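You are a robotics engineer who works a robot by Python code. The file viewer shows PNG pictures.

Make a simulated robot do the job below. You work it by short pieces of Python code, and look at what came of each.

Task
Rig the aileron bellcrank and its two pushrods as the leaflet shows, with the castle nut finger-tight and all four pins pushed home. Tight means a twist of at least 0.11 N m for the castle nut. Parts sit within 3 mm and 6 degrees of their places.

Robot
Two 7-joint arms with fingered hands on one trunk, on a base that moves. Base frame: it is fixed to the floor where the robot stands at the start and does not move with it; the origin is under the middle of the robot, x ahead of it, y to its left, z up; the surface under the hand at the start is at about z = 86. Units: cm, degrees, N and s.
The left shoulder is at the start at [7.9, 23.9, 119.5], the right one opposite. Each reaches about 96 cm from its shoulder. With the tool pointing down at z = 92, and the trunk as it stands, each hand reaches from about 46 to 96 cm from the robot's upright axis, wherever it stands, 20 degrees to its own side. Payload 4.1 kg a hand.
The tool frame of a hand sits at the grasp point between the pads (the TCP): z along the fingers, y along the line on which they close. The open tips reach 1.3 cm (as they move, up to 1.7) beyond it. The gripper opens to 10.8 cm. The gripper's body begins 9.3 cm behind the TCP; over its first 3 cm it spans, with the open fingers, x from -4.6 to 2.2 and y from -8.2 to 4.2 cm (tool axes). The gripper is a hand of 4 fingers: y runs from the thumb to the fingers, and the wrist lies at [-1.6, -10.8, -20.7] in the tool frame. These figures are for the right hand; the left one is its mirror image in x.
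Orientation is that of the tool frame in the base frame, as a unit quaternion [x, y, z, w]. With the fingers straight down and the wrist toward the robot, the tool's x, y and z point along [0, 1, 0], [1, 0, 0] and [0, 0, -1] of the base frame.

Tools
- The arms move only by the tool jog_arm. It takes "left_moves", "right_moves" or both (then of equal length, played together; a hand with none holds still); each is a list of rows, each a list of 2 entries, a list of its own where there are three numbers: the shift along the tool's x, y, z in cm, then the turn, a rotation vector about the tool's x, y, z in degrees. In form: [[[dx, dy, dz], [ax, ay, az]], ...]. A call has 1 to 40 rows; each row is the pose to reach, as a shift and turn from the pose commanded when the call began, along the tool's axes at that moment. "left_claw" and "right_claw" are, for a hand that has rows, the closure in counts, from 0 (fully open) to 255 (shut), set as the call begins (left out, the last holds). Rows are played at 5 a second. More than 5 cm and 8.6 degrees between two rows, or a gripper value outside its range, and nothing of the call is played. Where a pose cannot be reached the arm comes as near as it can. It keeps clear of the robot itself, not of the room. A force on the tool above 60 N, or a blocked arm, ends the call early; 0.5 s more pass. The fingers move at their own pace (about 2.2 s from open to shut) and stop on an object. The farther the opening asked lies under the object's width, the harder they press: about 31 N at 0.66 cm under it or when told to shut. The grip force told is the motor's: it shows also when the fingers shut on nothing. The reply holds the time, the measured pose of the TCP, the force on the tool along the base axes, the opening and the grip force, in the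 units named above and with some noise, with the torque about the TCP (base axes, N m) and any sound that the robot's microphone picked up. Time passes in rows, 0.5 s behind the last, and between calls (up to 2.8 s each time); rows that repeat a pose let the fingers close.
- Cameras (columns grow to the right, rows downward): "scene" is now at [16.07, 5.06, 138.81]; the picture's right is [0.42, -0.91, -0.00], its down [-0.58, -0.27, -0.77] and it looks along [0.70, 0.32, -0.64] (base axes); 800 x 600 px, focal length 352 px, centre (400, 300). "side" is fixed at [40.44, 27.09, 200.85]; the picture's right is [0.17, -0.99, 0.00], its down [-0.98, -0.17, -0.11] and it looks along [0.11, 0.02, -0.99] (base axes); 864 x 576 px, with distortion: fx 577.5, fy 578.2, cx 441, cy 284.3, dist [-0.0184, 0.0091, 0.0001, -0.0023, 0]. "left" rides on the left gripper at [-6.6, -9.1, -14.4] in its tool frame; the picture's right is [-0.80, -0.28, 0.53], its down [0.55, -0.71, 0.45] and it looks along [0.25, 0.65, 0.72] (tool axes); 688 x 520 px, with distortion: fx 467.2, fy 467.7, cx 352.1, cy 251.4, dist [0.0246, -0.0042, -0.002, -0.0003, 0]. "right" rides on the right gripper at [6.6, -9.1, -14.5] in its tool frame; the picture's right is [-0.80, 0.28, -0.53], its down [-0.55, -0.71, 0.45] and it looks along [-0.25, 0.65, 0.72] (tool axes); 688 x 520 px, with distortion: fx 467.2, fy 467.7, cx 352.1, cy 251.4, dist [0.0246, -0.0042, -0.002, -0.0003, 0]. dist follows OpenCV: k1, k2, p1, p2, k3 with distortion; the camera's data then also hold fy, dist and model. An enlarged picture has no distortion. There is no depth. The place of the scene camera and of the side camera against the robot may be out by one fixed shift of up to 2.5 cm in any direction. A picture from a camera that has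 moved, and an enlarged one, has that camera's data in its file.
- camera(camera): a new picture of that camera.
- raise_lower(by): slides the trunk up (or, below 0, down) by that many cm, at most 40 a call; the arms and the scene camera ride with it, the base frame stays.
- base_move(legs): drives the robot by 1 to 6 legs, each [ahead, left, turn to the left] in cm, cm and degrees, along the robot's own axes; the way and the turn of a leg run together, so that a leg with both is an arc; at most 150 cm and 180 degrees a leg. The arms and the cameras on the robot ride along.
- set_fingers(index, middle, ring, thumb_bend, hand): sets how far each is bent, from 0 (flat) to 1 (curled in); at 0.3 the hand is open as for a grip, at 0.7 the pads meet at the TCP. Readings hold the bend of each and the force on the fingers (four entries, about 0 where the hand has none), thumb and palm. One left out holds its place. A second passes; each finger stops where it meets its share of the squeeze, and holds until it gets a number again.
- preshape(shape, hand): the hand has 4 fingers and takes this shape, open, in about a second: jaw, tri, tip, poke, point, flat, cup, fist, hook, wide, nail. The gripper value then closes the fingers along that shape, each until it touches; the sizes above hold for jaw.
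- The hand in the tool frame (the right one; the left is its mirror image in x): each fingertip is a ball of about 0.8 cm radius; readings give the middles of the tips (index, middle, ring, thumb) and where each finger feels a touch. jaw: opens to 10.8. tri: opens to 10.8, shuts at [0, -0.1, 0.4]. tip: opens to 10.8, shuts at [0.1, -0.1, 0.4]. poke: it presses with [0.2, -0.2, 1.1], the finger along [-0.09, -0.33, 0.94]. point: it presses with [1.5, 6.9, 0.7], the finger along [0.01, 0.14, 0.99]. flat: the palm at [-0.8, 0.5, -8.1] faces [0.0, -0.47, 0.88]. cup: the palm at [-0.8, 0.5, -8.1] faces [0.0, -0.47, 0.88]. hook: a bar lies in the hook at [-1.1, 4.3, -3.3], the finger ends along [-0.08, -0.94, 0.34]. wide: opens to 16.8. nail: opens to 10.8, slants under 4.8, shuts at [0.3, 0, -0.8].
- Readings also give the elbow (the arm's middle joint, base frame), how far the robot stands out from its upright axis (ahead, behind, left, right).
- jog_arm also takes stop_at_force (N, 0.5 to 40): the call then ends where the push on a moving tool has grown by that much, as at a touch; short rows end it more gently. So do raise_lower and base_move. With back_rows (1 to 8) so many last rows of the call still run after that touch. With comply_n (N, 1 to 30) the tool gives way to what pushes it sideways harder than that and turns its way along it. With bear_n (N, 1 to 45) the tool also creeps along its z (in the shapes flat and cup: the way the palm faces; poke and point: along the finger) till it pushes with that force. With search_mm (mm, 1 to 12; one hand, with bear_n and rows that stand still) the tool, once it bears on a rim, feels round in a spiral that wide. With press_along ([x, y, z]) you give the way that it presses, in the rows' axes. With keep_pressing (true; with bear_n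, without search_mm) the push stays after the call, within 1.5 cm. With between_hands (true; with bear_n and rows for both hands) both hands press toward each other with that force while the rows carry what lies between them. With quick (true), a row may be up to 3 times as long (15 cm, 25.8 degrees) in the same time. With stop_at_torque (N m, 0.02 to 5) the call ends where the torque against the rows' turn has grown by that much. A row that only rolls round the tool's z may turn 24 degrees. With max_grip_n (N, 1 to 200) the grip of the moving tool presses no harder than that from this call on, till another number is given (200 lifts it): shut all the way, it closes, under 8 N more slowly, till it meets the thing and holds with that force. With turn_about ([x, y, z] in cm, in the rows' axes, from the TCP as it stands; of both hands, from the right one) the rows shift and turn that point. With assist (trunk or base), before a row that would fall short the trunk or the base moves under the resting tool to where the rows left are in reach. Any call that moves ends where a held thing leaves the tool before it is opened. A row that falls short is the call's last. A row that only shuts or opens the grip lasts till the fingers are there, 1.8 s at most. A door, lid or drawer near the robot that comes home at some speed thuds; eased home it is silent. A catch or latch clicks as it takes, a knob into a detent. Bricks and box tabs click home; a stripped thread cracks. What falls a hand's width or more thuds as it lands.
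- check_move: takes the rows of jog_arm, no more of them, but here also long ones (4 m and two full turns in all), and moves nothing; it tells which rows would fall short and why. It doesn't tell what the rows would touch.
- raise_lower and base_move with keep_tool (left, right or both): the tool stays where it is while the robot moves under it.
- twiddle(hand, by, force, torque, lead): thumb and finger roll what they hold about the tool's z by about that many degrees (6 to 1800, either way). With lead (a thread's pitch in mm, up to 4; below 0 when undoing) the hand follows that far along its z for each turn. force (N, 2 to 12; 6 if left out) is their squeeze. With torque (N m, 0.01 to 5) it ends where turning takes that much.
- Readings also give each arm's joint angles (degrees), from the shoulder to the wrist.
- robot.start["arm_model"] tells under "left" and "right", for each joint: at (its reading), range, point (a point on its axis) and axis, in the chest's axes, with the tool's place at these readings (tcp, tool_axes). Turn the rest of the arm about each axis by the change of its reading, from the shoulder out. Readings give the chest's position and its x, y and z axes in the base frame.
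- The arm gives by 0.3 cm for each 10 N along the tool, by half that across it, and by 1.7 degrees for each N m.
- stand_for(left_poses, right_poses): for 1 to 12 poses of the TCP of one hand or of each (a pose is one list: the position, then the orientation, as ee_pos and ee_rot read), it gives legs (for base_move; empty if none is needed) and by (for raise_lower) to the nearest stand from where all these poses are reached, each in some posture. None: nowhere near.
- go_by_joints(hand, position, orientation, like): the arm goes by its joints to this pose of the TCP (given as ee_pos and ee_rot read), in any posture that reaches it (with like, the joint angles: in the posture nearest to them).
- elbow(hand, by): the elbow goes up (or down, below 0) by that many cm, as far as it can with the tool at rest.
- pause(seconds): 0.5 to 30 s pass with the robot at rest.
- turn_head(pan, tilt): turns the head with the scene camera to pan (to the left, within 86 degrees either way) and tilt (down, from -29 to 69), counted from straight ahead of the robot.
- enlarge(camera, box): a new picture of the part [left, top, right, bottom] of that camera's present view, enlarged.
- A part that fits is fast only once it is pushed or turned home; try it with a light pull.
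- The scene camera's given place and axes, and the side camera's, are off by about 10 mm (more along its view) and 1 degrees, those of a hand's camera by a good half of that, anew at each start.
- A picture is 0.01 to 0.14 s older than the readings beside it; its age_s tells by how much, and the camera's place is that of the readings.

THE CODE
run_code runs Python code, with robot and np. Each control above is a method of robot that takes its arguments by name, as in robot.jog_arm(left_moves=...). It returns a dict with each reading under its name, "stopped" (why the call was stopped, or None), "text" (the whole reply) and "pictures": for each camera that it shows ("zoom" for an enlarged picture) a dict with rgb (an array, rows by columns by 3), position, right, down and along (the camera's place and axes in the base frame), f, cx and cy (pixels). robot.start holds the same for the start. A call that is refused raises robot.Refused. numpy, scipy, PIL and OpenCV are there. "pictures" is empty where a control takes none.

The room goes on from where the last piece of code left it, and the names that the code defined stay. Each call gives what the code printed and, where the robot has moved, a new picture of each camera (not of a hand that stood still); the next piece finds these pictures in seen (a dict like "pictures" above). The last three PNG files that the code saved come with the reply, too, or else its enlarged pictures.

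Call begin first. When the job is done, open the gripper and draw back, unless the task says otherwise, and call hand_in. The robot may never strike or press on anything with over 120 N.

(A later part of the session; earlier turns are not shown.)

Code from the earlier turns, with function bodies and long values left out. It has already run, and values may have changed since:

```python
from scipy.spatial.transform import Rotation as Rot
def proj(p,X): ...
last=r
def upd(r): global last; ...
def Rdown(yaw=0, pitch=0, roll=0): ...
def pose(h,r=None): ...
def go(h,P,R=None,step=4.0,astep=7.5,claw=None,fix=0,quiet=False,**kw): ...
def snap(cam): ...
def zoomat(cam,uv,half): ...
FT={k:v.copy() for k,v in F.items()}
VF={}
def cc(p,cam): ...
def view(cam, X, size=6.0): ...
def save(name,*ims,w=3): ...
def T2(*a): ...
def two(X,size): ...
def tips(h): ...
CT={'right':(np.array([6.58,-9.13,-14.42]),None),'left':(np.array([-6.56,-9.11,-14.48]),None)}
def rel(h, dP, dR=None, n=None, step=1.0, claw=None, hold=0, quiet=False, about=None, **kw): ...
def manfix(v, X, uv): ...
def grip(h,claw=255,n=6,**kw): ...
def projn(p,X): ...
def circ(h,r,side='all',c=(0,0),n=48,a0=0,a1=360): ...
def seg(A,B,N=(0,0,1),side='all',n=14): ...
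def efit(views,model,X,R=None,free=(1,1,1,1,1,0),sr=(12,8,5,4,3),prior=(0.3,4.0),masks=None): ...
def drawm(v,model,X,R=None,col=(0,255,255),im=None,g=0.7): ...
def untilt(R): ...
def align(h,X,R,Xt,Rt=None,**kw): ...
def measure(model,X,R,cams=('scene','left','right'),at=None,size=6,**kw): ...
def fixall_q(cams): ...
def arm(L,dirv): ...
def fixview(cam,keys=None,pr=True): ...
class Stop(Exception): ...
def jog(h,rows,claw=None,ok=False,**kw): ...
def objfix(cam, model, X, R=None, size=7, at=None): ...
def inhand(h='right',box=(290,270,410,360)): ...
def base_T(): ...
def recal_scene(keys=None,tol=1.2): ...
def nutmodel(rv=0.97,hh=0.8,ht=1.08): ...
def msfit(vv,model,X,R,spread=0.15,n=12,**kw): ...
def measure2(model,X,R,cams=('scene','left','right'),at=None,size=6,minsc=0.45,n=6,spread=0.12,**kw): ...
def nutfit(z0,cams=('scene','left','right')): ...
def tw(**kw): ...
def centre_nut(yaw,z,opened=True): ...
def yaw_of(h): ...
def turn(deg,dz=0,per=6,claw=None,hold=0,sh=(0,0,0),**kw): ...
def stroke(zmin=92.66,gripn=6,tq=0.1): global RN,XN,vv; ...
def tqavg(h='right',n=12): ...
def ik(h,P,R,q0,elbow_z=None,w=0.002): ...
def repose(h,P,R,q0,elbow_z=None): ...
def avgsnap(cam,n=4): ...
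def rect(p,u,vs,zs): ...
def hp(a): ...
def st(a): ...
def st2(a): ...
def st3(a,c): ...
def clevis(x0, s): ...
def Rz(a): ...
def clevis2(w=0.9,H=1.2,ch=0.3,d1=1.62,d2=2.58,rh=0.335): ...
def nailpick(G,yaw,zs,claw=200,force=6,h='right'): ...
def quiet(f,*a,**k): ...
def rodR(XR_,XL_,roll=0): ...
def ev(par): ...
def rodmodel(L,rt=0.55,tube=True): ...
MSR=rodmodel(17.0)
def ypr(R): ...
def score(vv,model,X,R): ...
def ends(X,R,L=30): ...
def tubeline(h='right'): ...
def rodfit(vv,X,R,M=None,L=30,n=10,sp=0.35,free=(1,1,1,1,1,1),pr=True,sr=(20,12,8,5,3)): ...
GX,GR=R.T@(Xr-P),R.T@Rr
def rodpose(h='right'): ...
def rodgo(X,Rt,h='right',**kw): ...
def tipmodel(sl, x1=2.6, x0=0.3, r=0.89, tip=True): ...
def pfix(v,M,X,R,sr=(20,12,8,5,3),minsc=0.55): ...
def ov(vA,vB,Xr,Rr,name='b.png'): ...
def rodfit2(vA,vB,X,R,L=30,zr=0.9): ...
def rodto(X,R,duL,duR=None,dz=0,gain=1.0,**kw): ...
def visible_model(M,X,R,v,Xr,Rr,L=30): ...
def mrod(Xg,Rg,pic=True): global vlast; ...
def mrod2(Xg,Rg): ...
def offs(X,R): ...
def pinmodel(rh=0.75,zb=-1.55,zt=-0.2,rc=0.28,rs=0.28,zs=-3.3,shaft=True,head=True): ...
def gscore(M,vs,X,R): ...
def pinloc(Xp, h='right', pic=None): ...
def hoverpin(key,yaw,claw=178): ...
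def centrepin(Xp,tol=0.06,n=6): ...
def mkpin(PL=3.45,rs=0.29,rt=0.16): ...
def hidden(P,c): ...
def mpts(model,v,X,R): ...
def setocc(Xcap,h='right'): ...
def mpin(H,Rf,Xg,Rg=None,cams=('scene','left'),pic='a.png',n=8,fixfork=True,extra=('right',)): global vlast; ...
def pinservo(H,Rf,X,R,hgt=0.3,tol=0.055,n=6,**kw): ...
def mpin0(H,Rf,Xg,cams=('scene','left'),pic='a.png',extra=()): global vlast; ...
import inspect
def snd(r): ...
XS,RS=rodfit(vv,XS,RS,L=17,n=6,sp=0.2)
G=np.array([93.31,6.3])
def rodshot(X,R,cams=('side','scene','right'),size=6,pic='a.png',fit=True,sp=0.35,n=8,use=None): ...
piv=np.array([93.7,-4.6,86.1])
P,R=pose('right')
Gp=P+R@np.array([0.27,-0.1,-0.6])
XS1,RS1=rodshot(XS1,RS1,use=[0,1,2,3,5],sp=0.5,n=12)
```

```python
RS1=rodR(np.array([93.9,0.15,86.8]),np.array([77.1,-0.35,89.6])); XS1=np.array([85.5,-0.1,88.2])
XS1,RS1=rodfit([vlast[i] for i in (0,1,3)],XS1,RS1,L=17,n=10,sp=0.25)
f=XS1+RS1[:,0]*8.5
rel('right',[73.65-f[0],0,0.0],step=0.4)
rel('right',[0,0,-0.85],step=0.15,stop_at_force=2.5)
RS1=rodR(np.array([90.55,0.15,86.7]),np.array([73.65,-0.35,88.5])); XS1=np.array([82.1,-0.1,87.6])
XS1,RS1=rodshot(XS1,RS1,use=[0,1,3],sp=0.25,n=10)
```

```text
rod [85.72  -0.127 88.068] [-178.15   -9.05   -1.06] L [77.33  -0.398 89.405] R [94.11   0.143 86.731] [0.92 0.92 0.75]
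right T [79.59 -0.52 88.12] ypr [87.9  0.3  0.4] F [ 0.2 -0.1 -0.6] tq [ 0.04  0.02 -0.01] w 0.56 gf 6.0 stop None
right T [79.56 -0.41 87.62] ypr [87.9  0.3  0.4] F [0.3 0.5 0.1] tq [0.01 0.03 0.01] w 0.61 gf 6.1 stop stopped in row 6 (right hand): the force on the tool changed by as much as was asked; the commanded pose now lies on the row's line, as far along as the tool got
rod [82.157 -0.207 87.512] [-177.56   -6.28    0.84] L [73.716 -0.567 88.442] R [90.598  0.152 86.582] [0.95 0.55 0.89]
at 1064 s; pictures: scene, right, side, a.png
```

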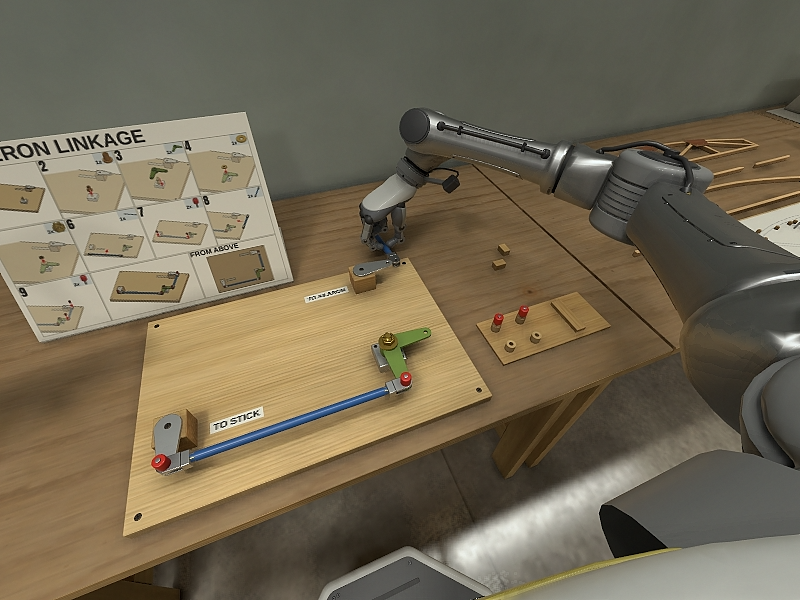

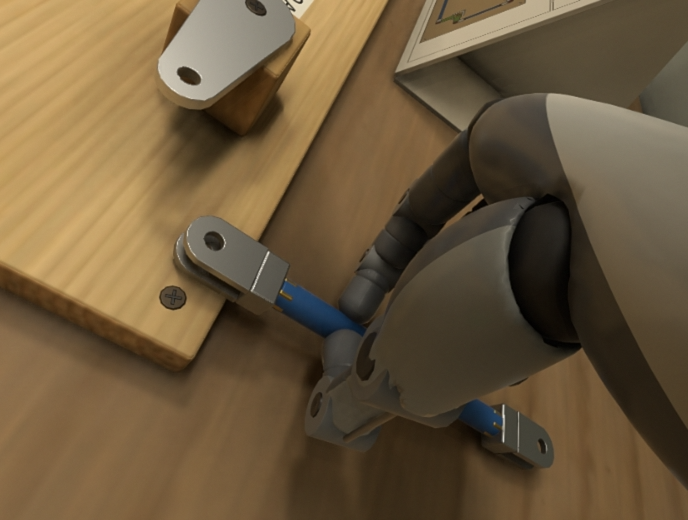

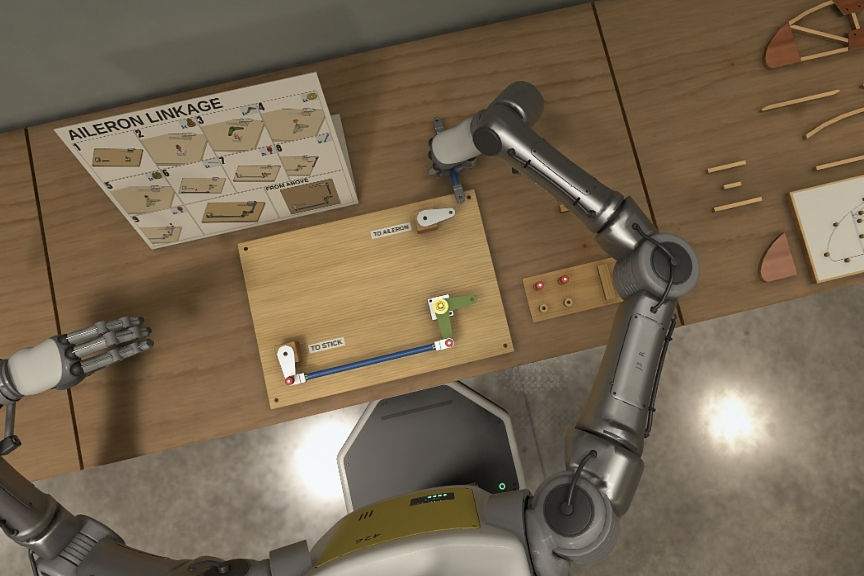

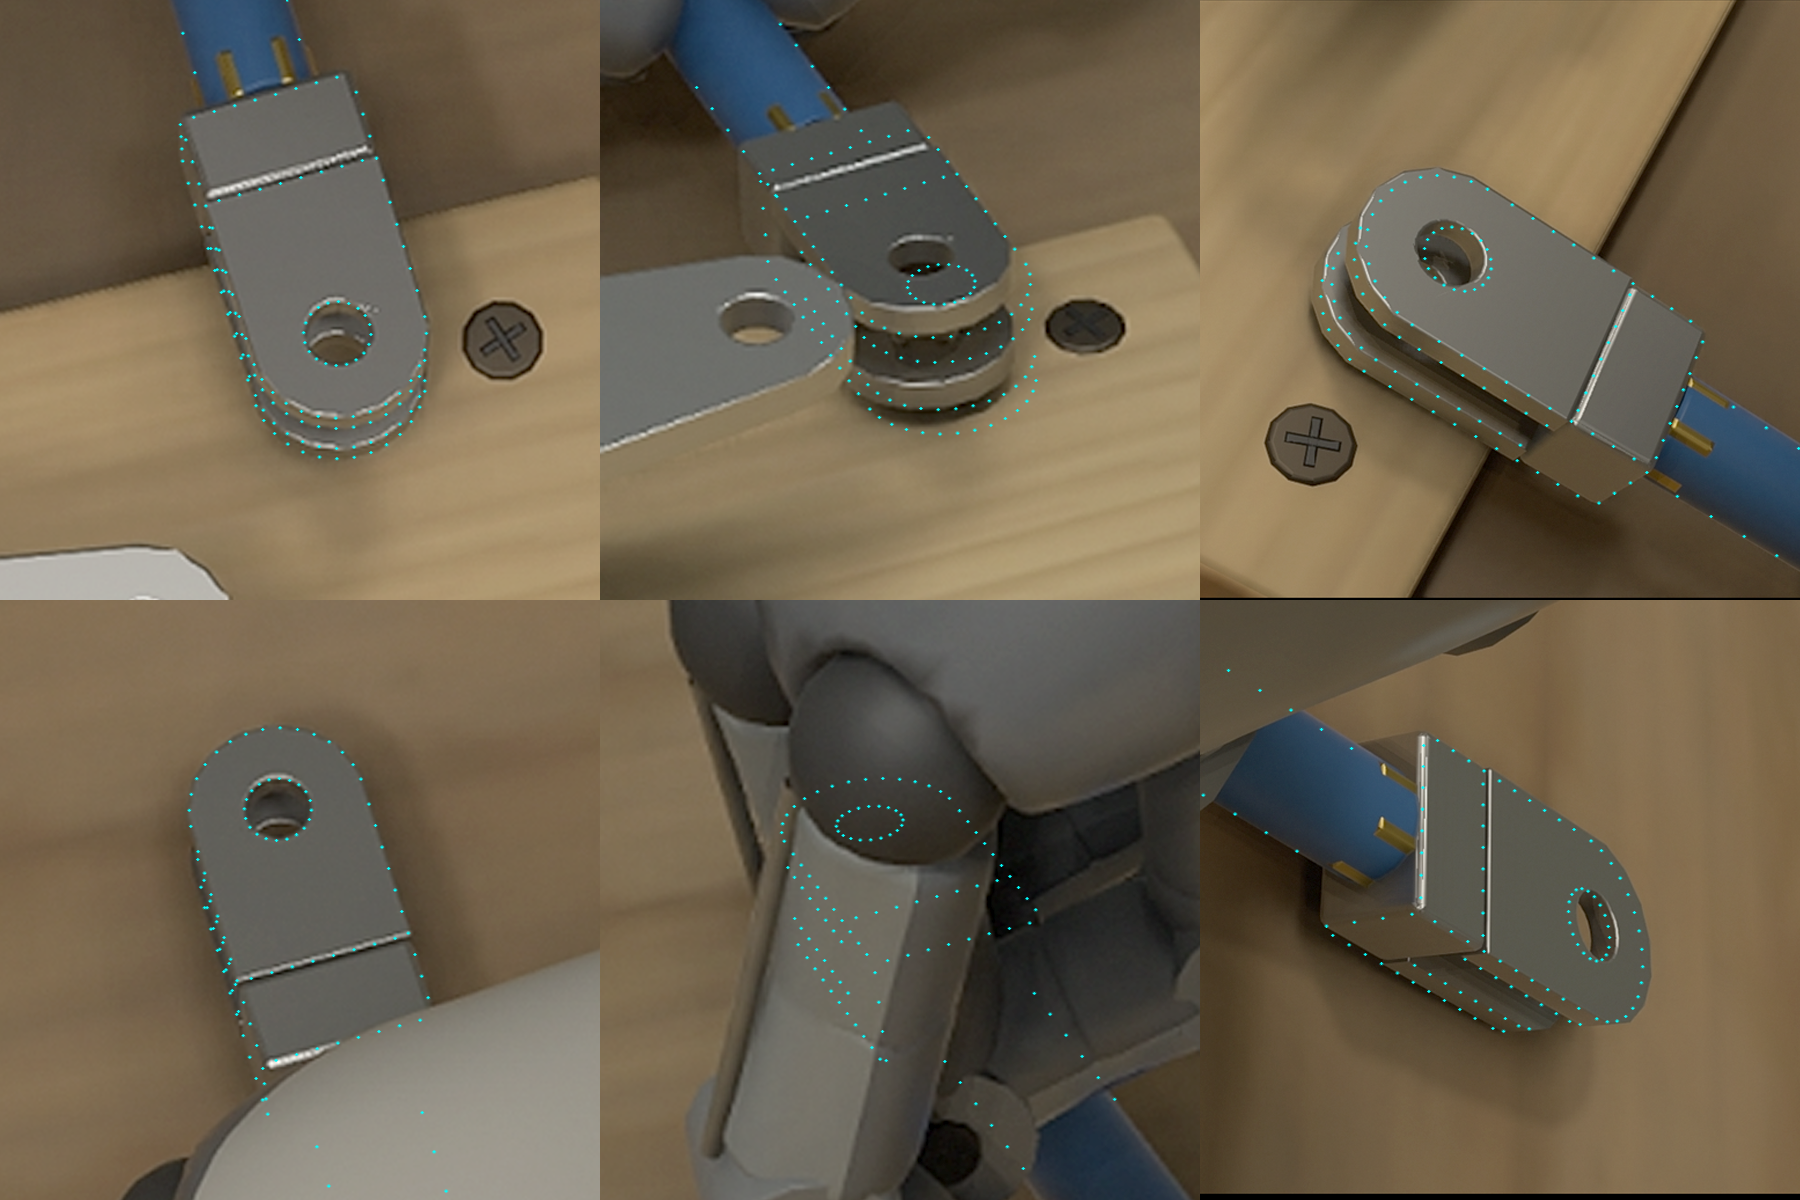

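```python
grip('right',215,6)
grip('right',195,4)
rel('right',[0,0,5],step=0.8)
r=upd(robot.preshape(shape='tri',hand='right')); grip('right',175,6); print(tips('right'))
fixview('scene')
XS1,RS1=rodshot(XS1,RS1,use=[0,1,3],sp=0.2,n=10)
```

```text
right T [79.55 -0.4  87.62] ypr [87.9  0.3  0.4] F [ 0.1 -0.   0.2] tq [-0.03  0.01  0.  ] w 1.71 gf 0.1 stop None
   tips [[0.23, 1.72, -0.86], [0.02, -1.68, -0.94]] [0.0, 0.1, 0.0, 0.0, 0.1, 0.0]
right T [79.56 -0.41 87.62] ypr [87.9  0.3  0.4] F [ 0.1 -0.1 -0. ] tq [-0.03  0.03  0.03] w 2.45 gf 0.1 stop None
   tips [[0.15, 2.06, -0.7], [0.05, -2.08, -0.93]] [0.0, 0.0, 0.1, 0.0, 0.0, 0.1]
right T [79.6  -0.35 92.51] ypr [87.9  0.3  0.4] F [-0.2 -0.1 -0.3] tq [-0.01  0.01  0.04] w 2.45 gf 0.1 stop None
right T [79.54 -0.4  92.63] ypr [87.9  0.3  0.4] F [-0.1 -0.   0.1] tq [-0.01  0.01  0.01] w 3.38 gf 0.1 stop None
   tips [[0.92, 2.51, 0.4], [-0.24, -2.47, 0.24]] [0.0, 0.0, 0.0, 0.0, 0.0, 0.1]
[[ 0.92  2.51  0.4 ]
 [-0.94  2.51  0.34]
 [-2.69 -0.8  -5.91]
 [-0.24 -2.47  0.24]]
fix scene ['cFR', 'cBR', 'cBL', 's1'] of 4 [ 0.002 -0.139 -0.195] [-0.055  0.081 -0.046] chi 10.4
rod [82.112 -0.186 87.65 ] [-177.51   -6.36   -0.45] L [73.672 -0.553 88.591] R [90.552  0.181 86.709] [0.96 0.86 0.51]
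at 1073 s; pictures: scene, right, side, a.png
```

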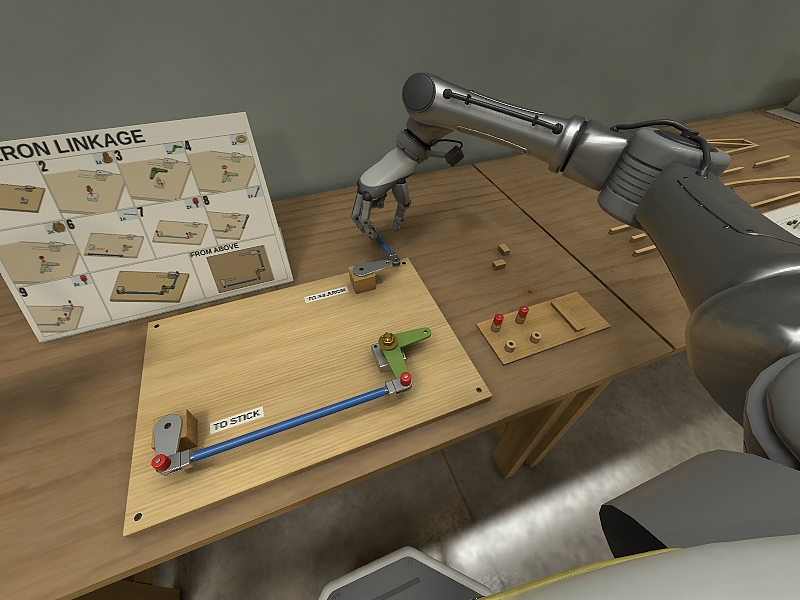

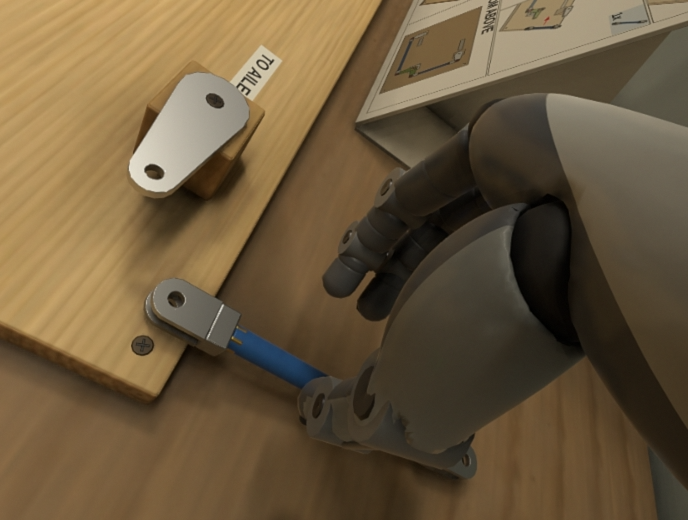

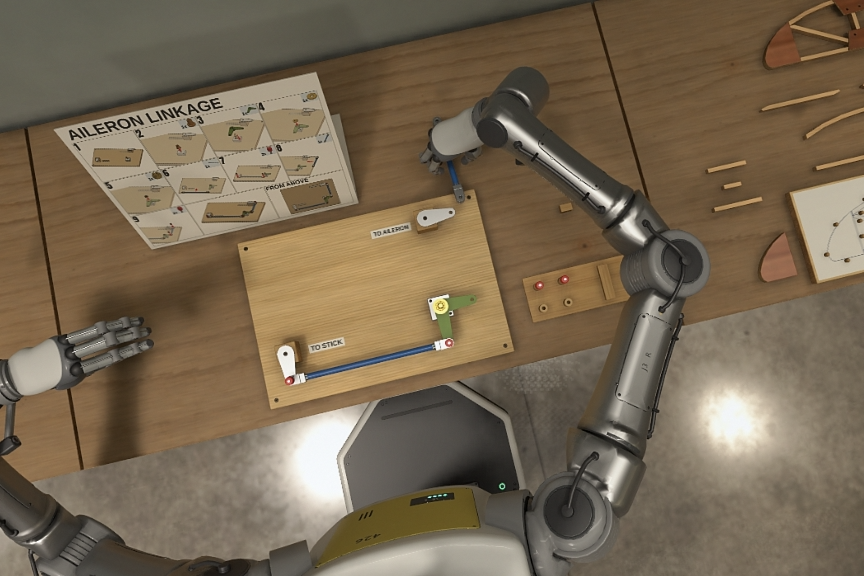

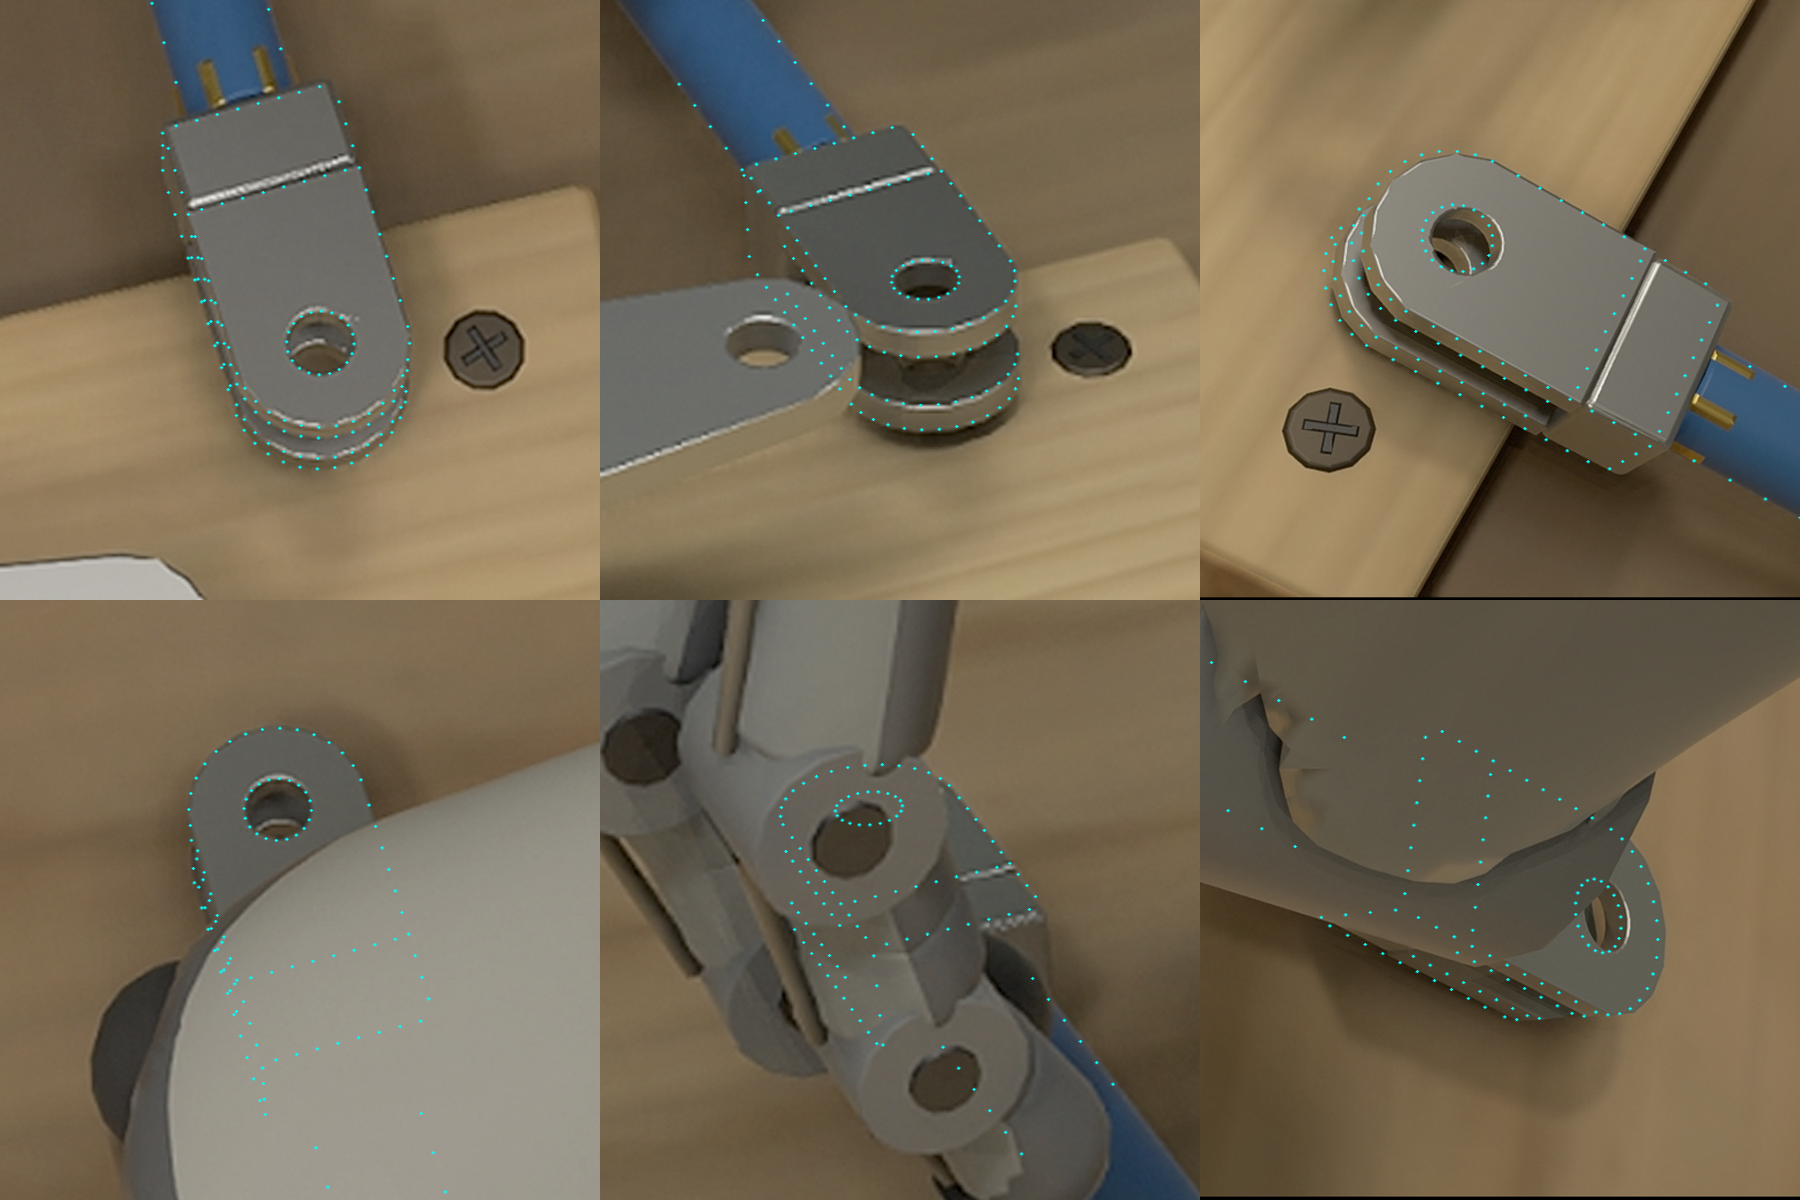

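```python
print('old GX',GX.round(3),ypr(GR))
XS1=np.array([82.11,-0.187,87.62]); RS1=rodR(np.array([90.55,0.18,86.69]),np.array([73.67,-0.555,88.55]),0)
Rh=RS1@np.diag([1,-1,-1.]); TC=np.array([0,0.05,0.37])
go('right',XS1-Rh@(TC+[0,0,2.6]),Rh,step=1,astep=3)
go('right',XS1-Rh@(TC+[0,0,0.7]),Rh,step=0.6,stop_at_force=3)
def inhand(X,R,h='right',pic=None,n=8,sp=0.2):
    # the rod in the tool frame, from the hand camera alone
    VF.pop(h,None); out=[]
    vv=[view(h,X+R[:,0]*s*7.6,6) for s in (1,-1)]
    p=vv[0]
    # the same camera pose for both views
    q=snap(h); Rt=Rot.from_matrix(np.array([q['right'],q['down'],q['along']]).T@CT[h][1].T).as_matrix(); P=q['position']-Rt@CT[h][0]
    X1,R1=rodfit(vv,X,R,L=17,n=n,sp=sp,pr=False)
    gx,gr=Rt.T@(X1-P),Rt.T@R1
    print('in hand',gx.round(3),Rot.from_matrix(gr@np.diag([1,-1,-1.])).as_rotvec(degrees=True).round(2),np.round(score(vv,MSR,X1,R1),2),'P',P.round(2))
    if pic: save(pic,*[drawm(v,MSR,X1,R1) for v in vv])
    return gx,gr
gx,gr=inhand(XS1,RS1,pic='a.png')
P,R=pose('right'); print('by arm',(R.T@(XS1-P)).round(3)); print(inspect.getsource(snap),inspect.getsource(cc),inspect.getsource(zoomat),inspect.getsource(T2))
```

```text
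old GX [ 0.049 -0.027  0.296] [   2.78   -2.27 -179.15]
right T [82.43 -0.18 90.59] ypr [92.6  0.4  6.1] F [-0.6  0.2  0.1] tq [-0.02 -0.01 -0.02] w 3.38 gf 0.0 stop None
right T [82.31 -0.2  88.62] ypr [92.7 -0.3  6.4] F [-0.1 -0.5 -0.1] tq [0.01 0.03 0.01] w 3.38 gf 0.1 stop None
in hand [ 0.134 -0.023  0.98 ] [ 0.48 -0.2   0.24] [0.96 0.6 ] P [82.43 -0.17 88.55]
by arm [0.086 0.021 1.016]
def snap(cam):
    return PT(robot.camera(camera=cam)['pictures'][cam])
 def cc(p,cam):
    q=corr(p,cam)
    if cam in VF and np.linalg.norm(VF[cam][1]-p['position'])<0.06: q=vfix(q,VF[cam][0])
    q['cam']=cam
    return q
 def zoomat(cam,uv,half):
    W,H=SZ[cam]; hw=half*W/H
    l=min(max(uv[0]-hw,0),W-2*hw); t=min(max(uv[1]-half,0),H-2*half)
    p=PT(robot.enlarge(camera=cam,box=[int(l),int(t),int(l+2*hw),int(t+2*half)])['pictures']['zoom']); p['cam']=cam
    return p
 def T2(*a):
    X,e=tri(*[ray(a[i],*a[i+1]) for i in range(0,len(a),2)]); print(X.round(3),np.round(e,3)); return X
at 1076 s; pictures: scene, right, side, a.png
```

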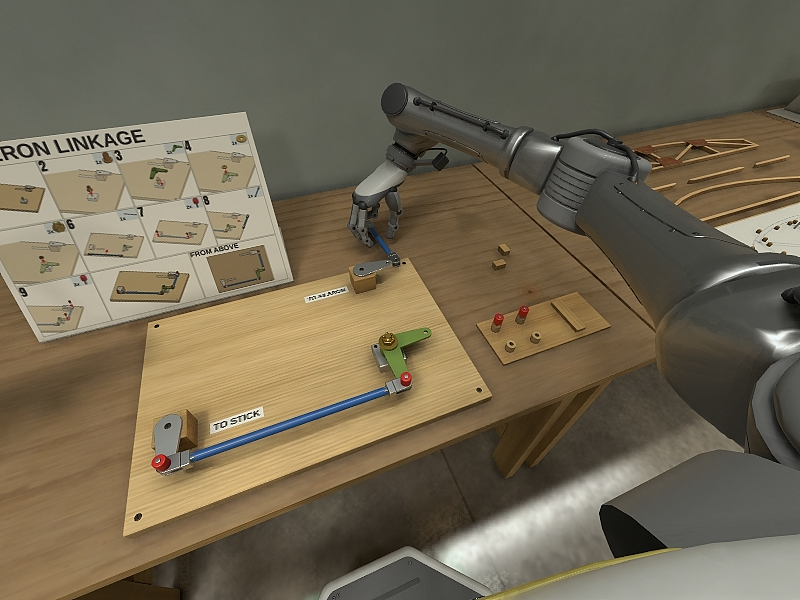

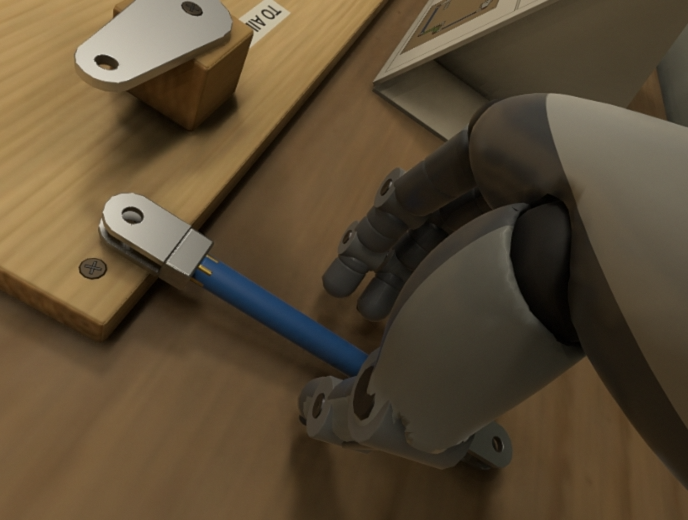

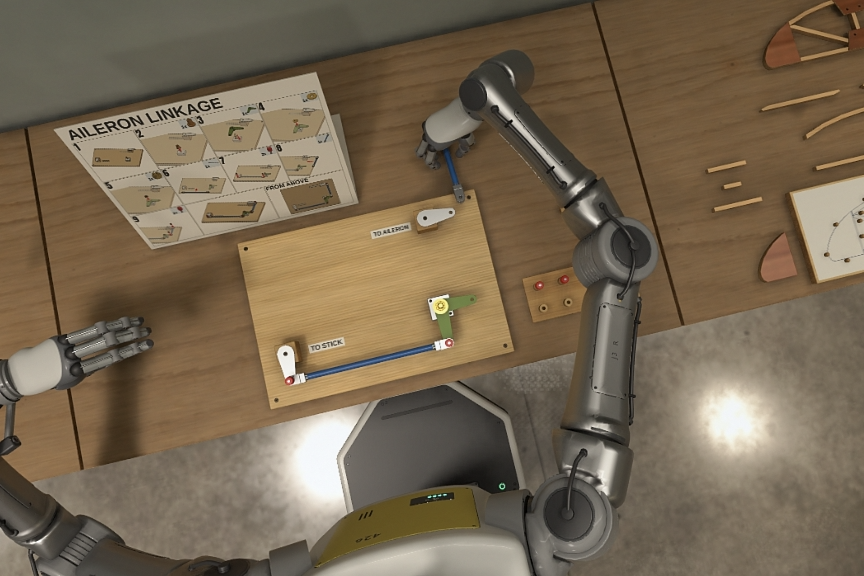

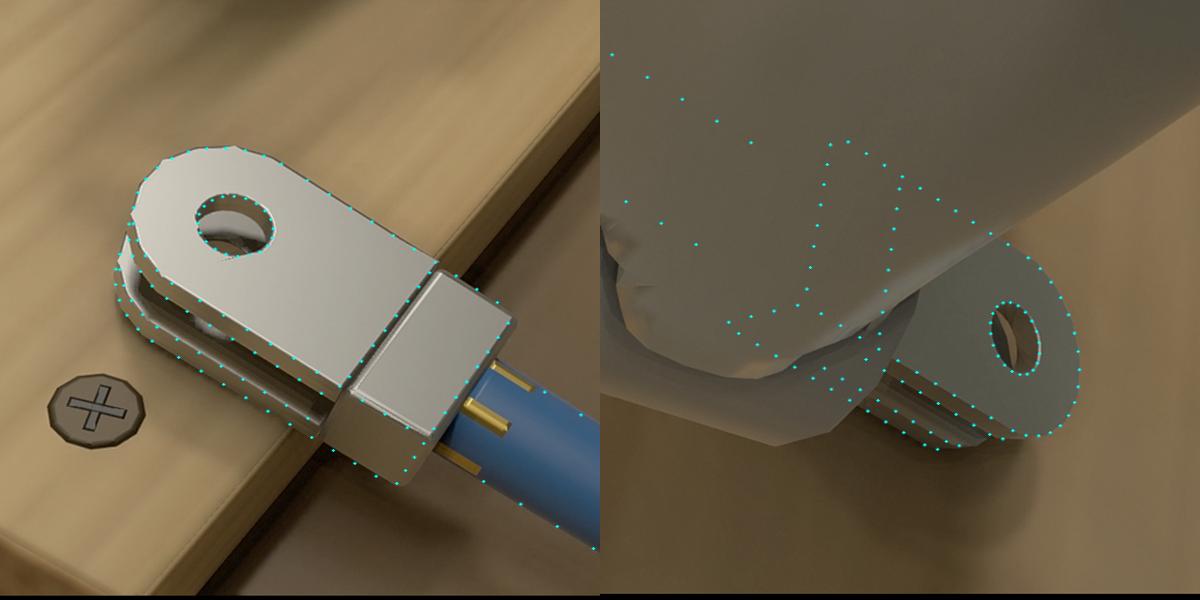

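```python
P,R=pose('right')
rel('right',R@np.array([0.1,0.0,0.65]),n=4,stop_at_force=3)
grip('right',208,5); print(tips('right'))
gx,gr=inhand(XS1,RS1,pic='a.png')
P,R=pose('right'); print('by arm',(R.T@(XS1-P)).round(3))
fixview('scene')
save('b.png',view('scene',XS1,7),view('right',XS1,7),view('side',XS1,7))
```

```text
right T [82.15 -0.24 87.89] ypr [92.7 -0.3  6.4] F [-0.2 -0.1  0.2] tq [-0.04 -0.01  0.02] w 3.38 gf 0.0 stop None
right T [82.16 -0.25 87.91] ypr [92.7 -0.3  6.4] F [ 0.   0.  -0.1] tq [0.02 0.06 0.  ] w 1.86 gf 0.1 stop None
   tips [[0.96, 1.73, 0.56], [-0.11, -1.94, 0.3]] [0.1, 0.0, 0.0, 0.0, 0.0, 0.1]
[[ 0.96  1.73  0.56]
 [-0.92  1.83  0.43]
 [-2.73 -0.81 -6.01]
 [-0.11 -1.94  0.3 ]]
in hand [0.017 0.18  0.269] [ 0.44 -0.23  0.71] [0.96 0.77] P [82.13 -0.23 87.78]
by arm [0.014 0.062 0.294]
fix scene ['cFR', 'cBR', 'cBL', 's1', 'apiv'] of 5 [-0.003 -0.151 -0.21 ] [-0.05   0.069 -0.044] chi 12.5
at 1079 s; pictures: scene, right, side, a.png, b.png
```

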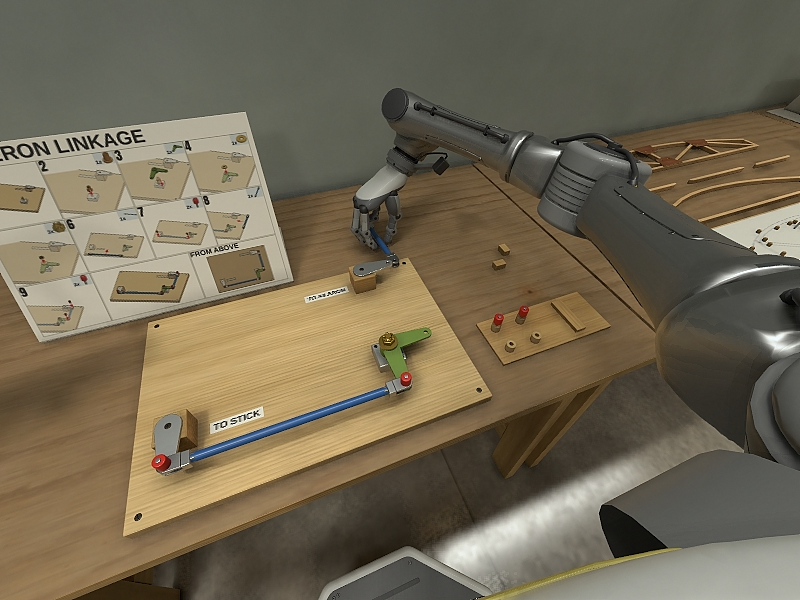

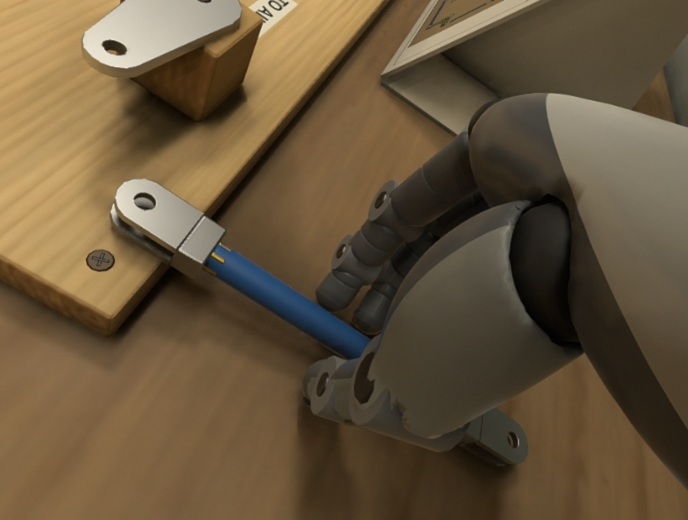

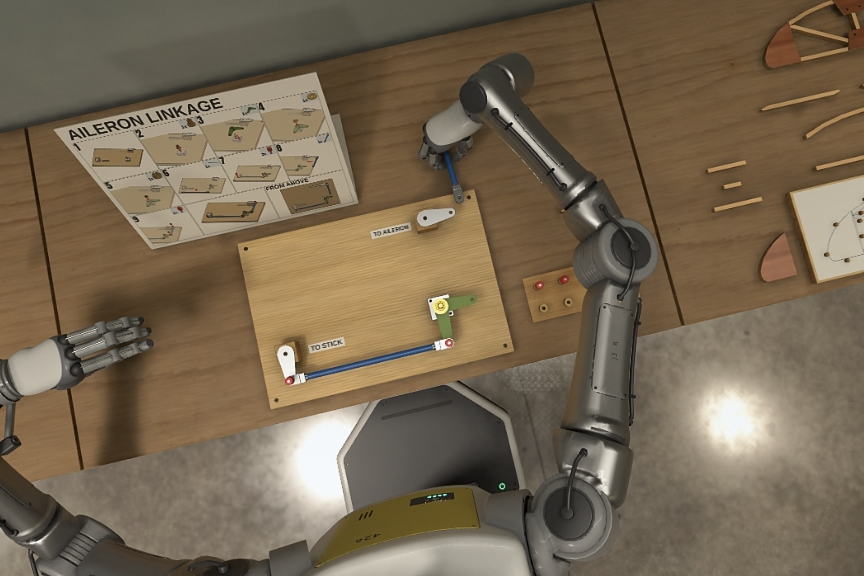

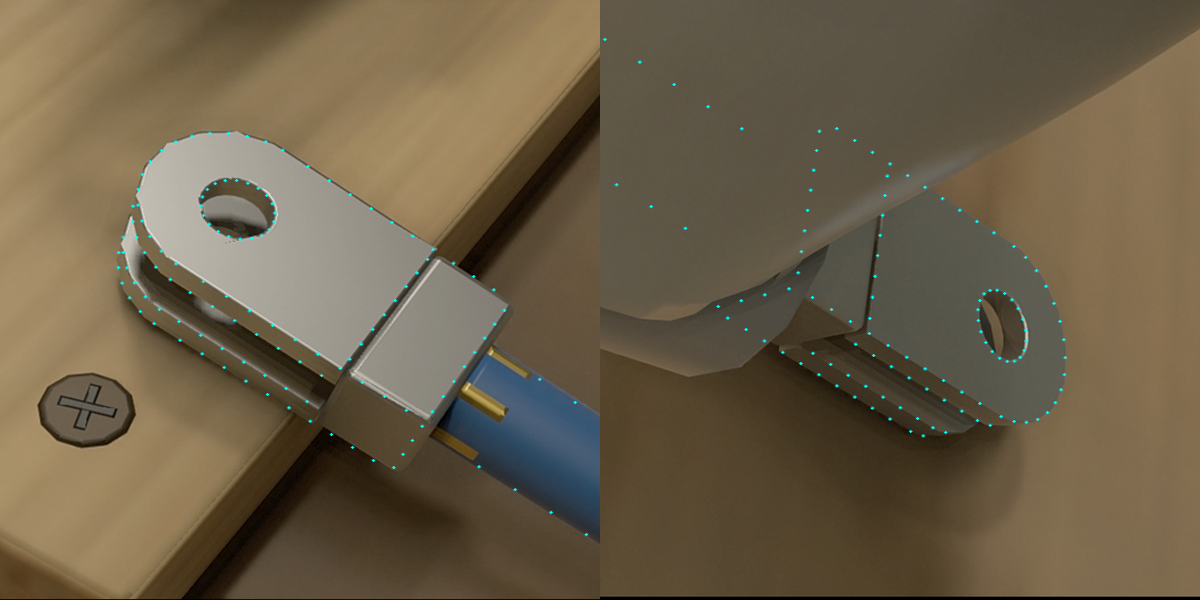

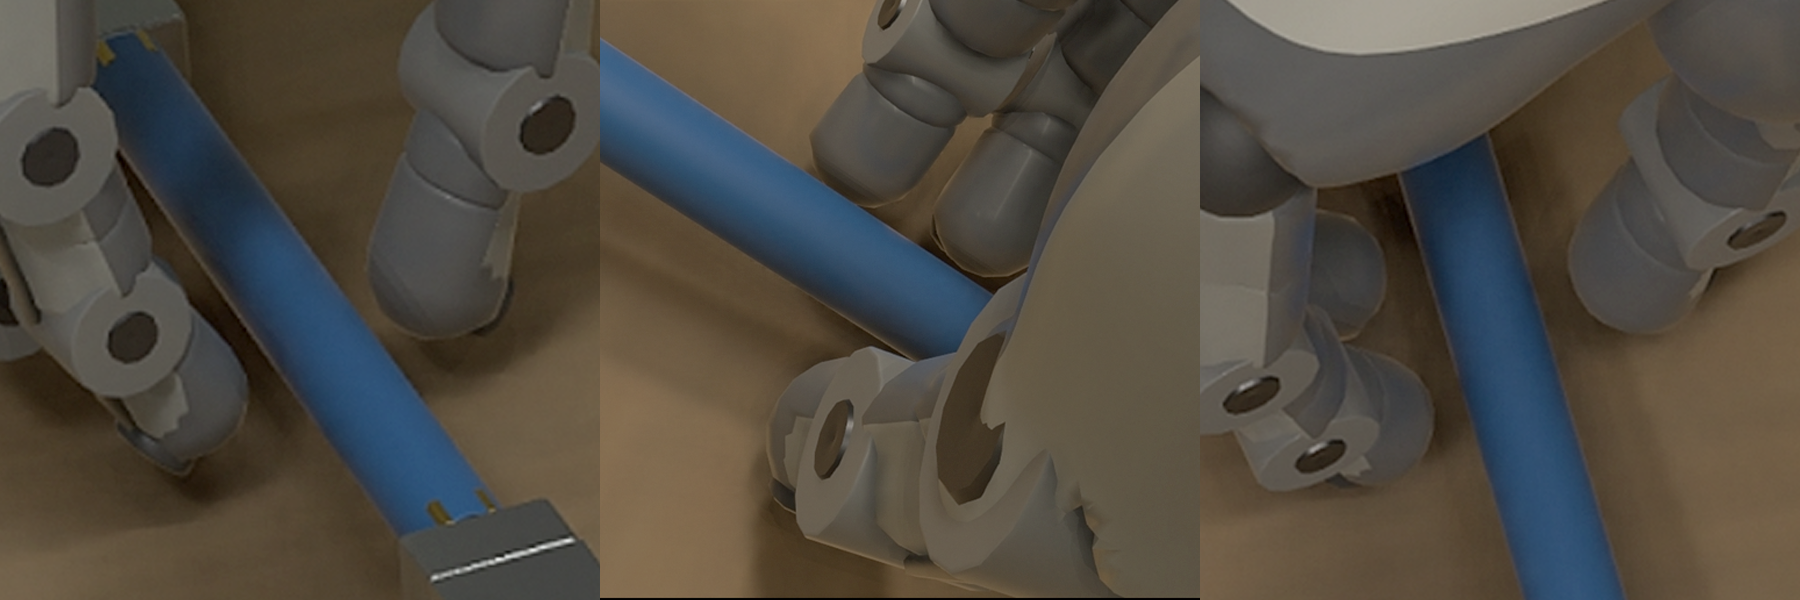

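```python
vs=view('scene',XS1,7); vd=view('side',XS1,7); vr=view('right',XS1,7)
for nm,a,b in (('thumb',(440,268),(440,263)),('index',(183,398),(168,421))):
    X=T2(vs,a,vd,b); print(nm,(RS1.T@(X-XS1)).round(2))
P,R=pose('right'); T=tips('right')
print([(RS1.T@(P+R@t-XS1)).round(2) for t in T[[0,1,3]]])
print(proj(vs,XS1),proj(vd,XS1))
```

```text
[82.165 -1.91  87.574] [0.024 0.024]
thumb [ 0.01  1.72 -0.05]
[81.088  1.618 87.456] [0.014 0.014]
index [ 0.92 -1.85 -0.27]
[array([ 0.95, -1.67, -0.26]), array([-0.93, -1.77, -0.13]), array([-0.13,  2.  , -0.02])]
[300. 300.] [300. 300.]
at 1079 s; pictures: 4204_zoom.png, 4206_zoom.png, 4208_zoom.png
```

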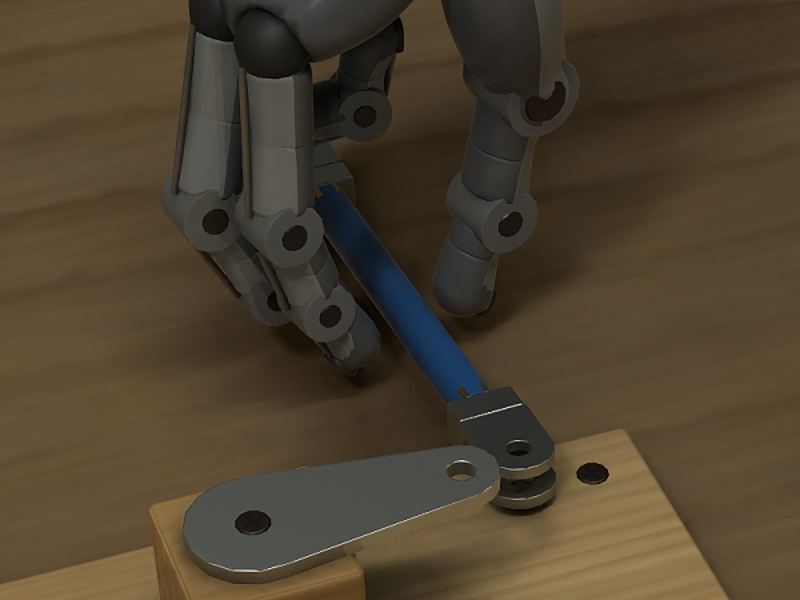

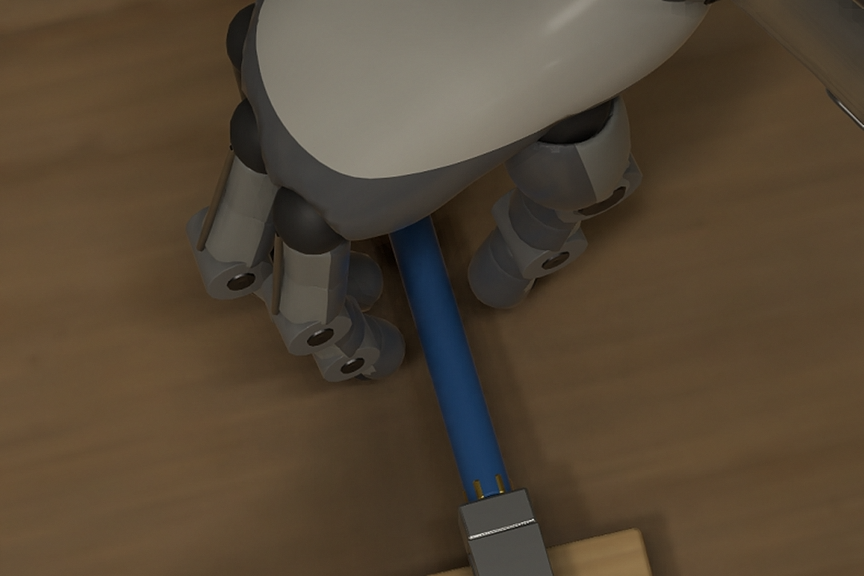

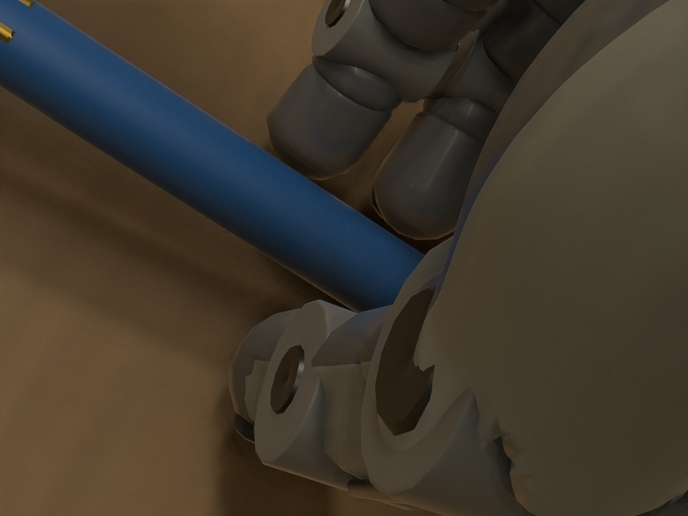

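```python
P,R=pose('right')
rel('right',R@np.array([0,0,-0.06]),n=2)
gx,gr=inhand(XS1,RS1)
grip('right',255,8,max_grip_n=12); print(tips('right'))
gx,gr=inhand(XS1,RS1)
rel('right',[0,0,0.8],step=0.2)
GX,GR=gx,gr
X,R=rodpose(); gx,gr=inhand(X,R,pic='a.png'); print(last['right_finger forces'],tips('right'))
```

```text
right T [82.08 -0.3  87.92] ypr [92.7 -0.3  6.4] F [ 0.3 -0.  -0.6] tq [ 0.01 -0.01  0.  ] w 1.9 gf 0.0 stop None
in hand [0.007 0.162 0.285] [ 0.43 -0.18  0.68] [0.96 0.77] P [82.2  -0.19 87.94]
right T [82.07 -0.3  87.95] ypr [92.7 -0.3  6.4] F [-0.2  0.   0.4] tq [-0.03  0.01  0.01] w 0.71 gf 11.8 stop None
   tips [[0.93, 1.09, 0.42], [-0.06, -1.24, 0.31]] [6.6, 4.2, 0.0, 0.0, 10.8, 0.0]
[[ 0.93  1.09  0.42]
 [-1.02  1.07  0.39]
 [-2.71 -0.47 -7.12]
 [-0.06 -1.24  0.31]]
in hand [0.012 0.101 0.376] [-3.22 -0.18  0.35] [0.97 0.86] P [82.2  -0.18 87.96]
right T [82.16 -0.26 88.88] ypr [92.7 -0.3  6.4] F [ 0.5 -0.2 -0.8] tq [-0.03 -0.01  0.01] w 0.7 gf 12.7 stop None
in hand [0.032 0.096 0.385] [-3.99 -0.78 -0.71] [0.96 0.86] P [82.19 -0.3  88.79]
[6.0, 4.5, 0.0, 0.0, 10.4, 0.0] [[ 0.95  1.04  0.42]
 [-1.02  1.07  0.39]
 [-2.71 -0.47 -7.12]
 [-0.06 -1.24  0.31]]
at 1084 s; pictures: scene, right, side, a.png
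```

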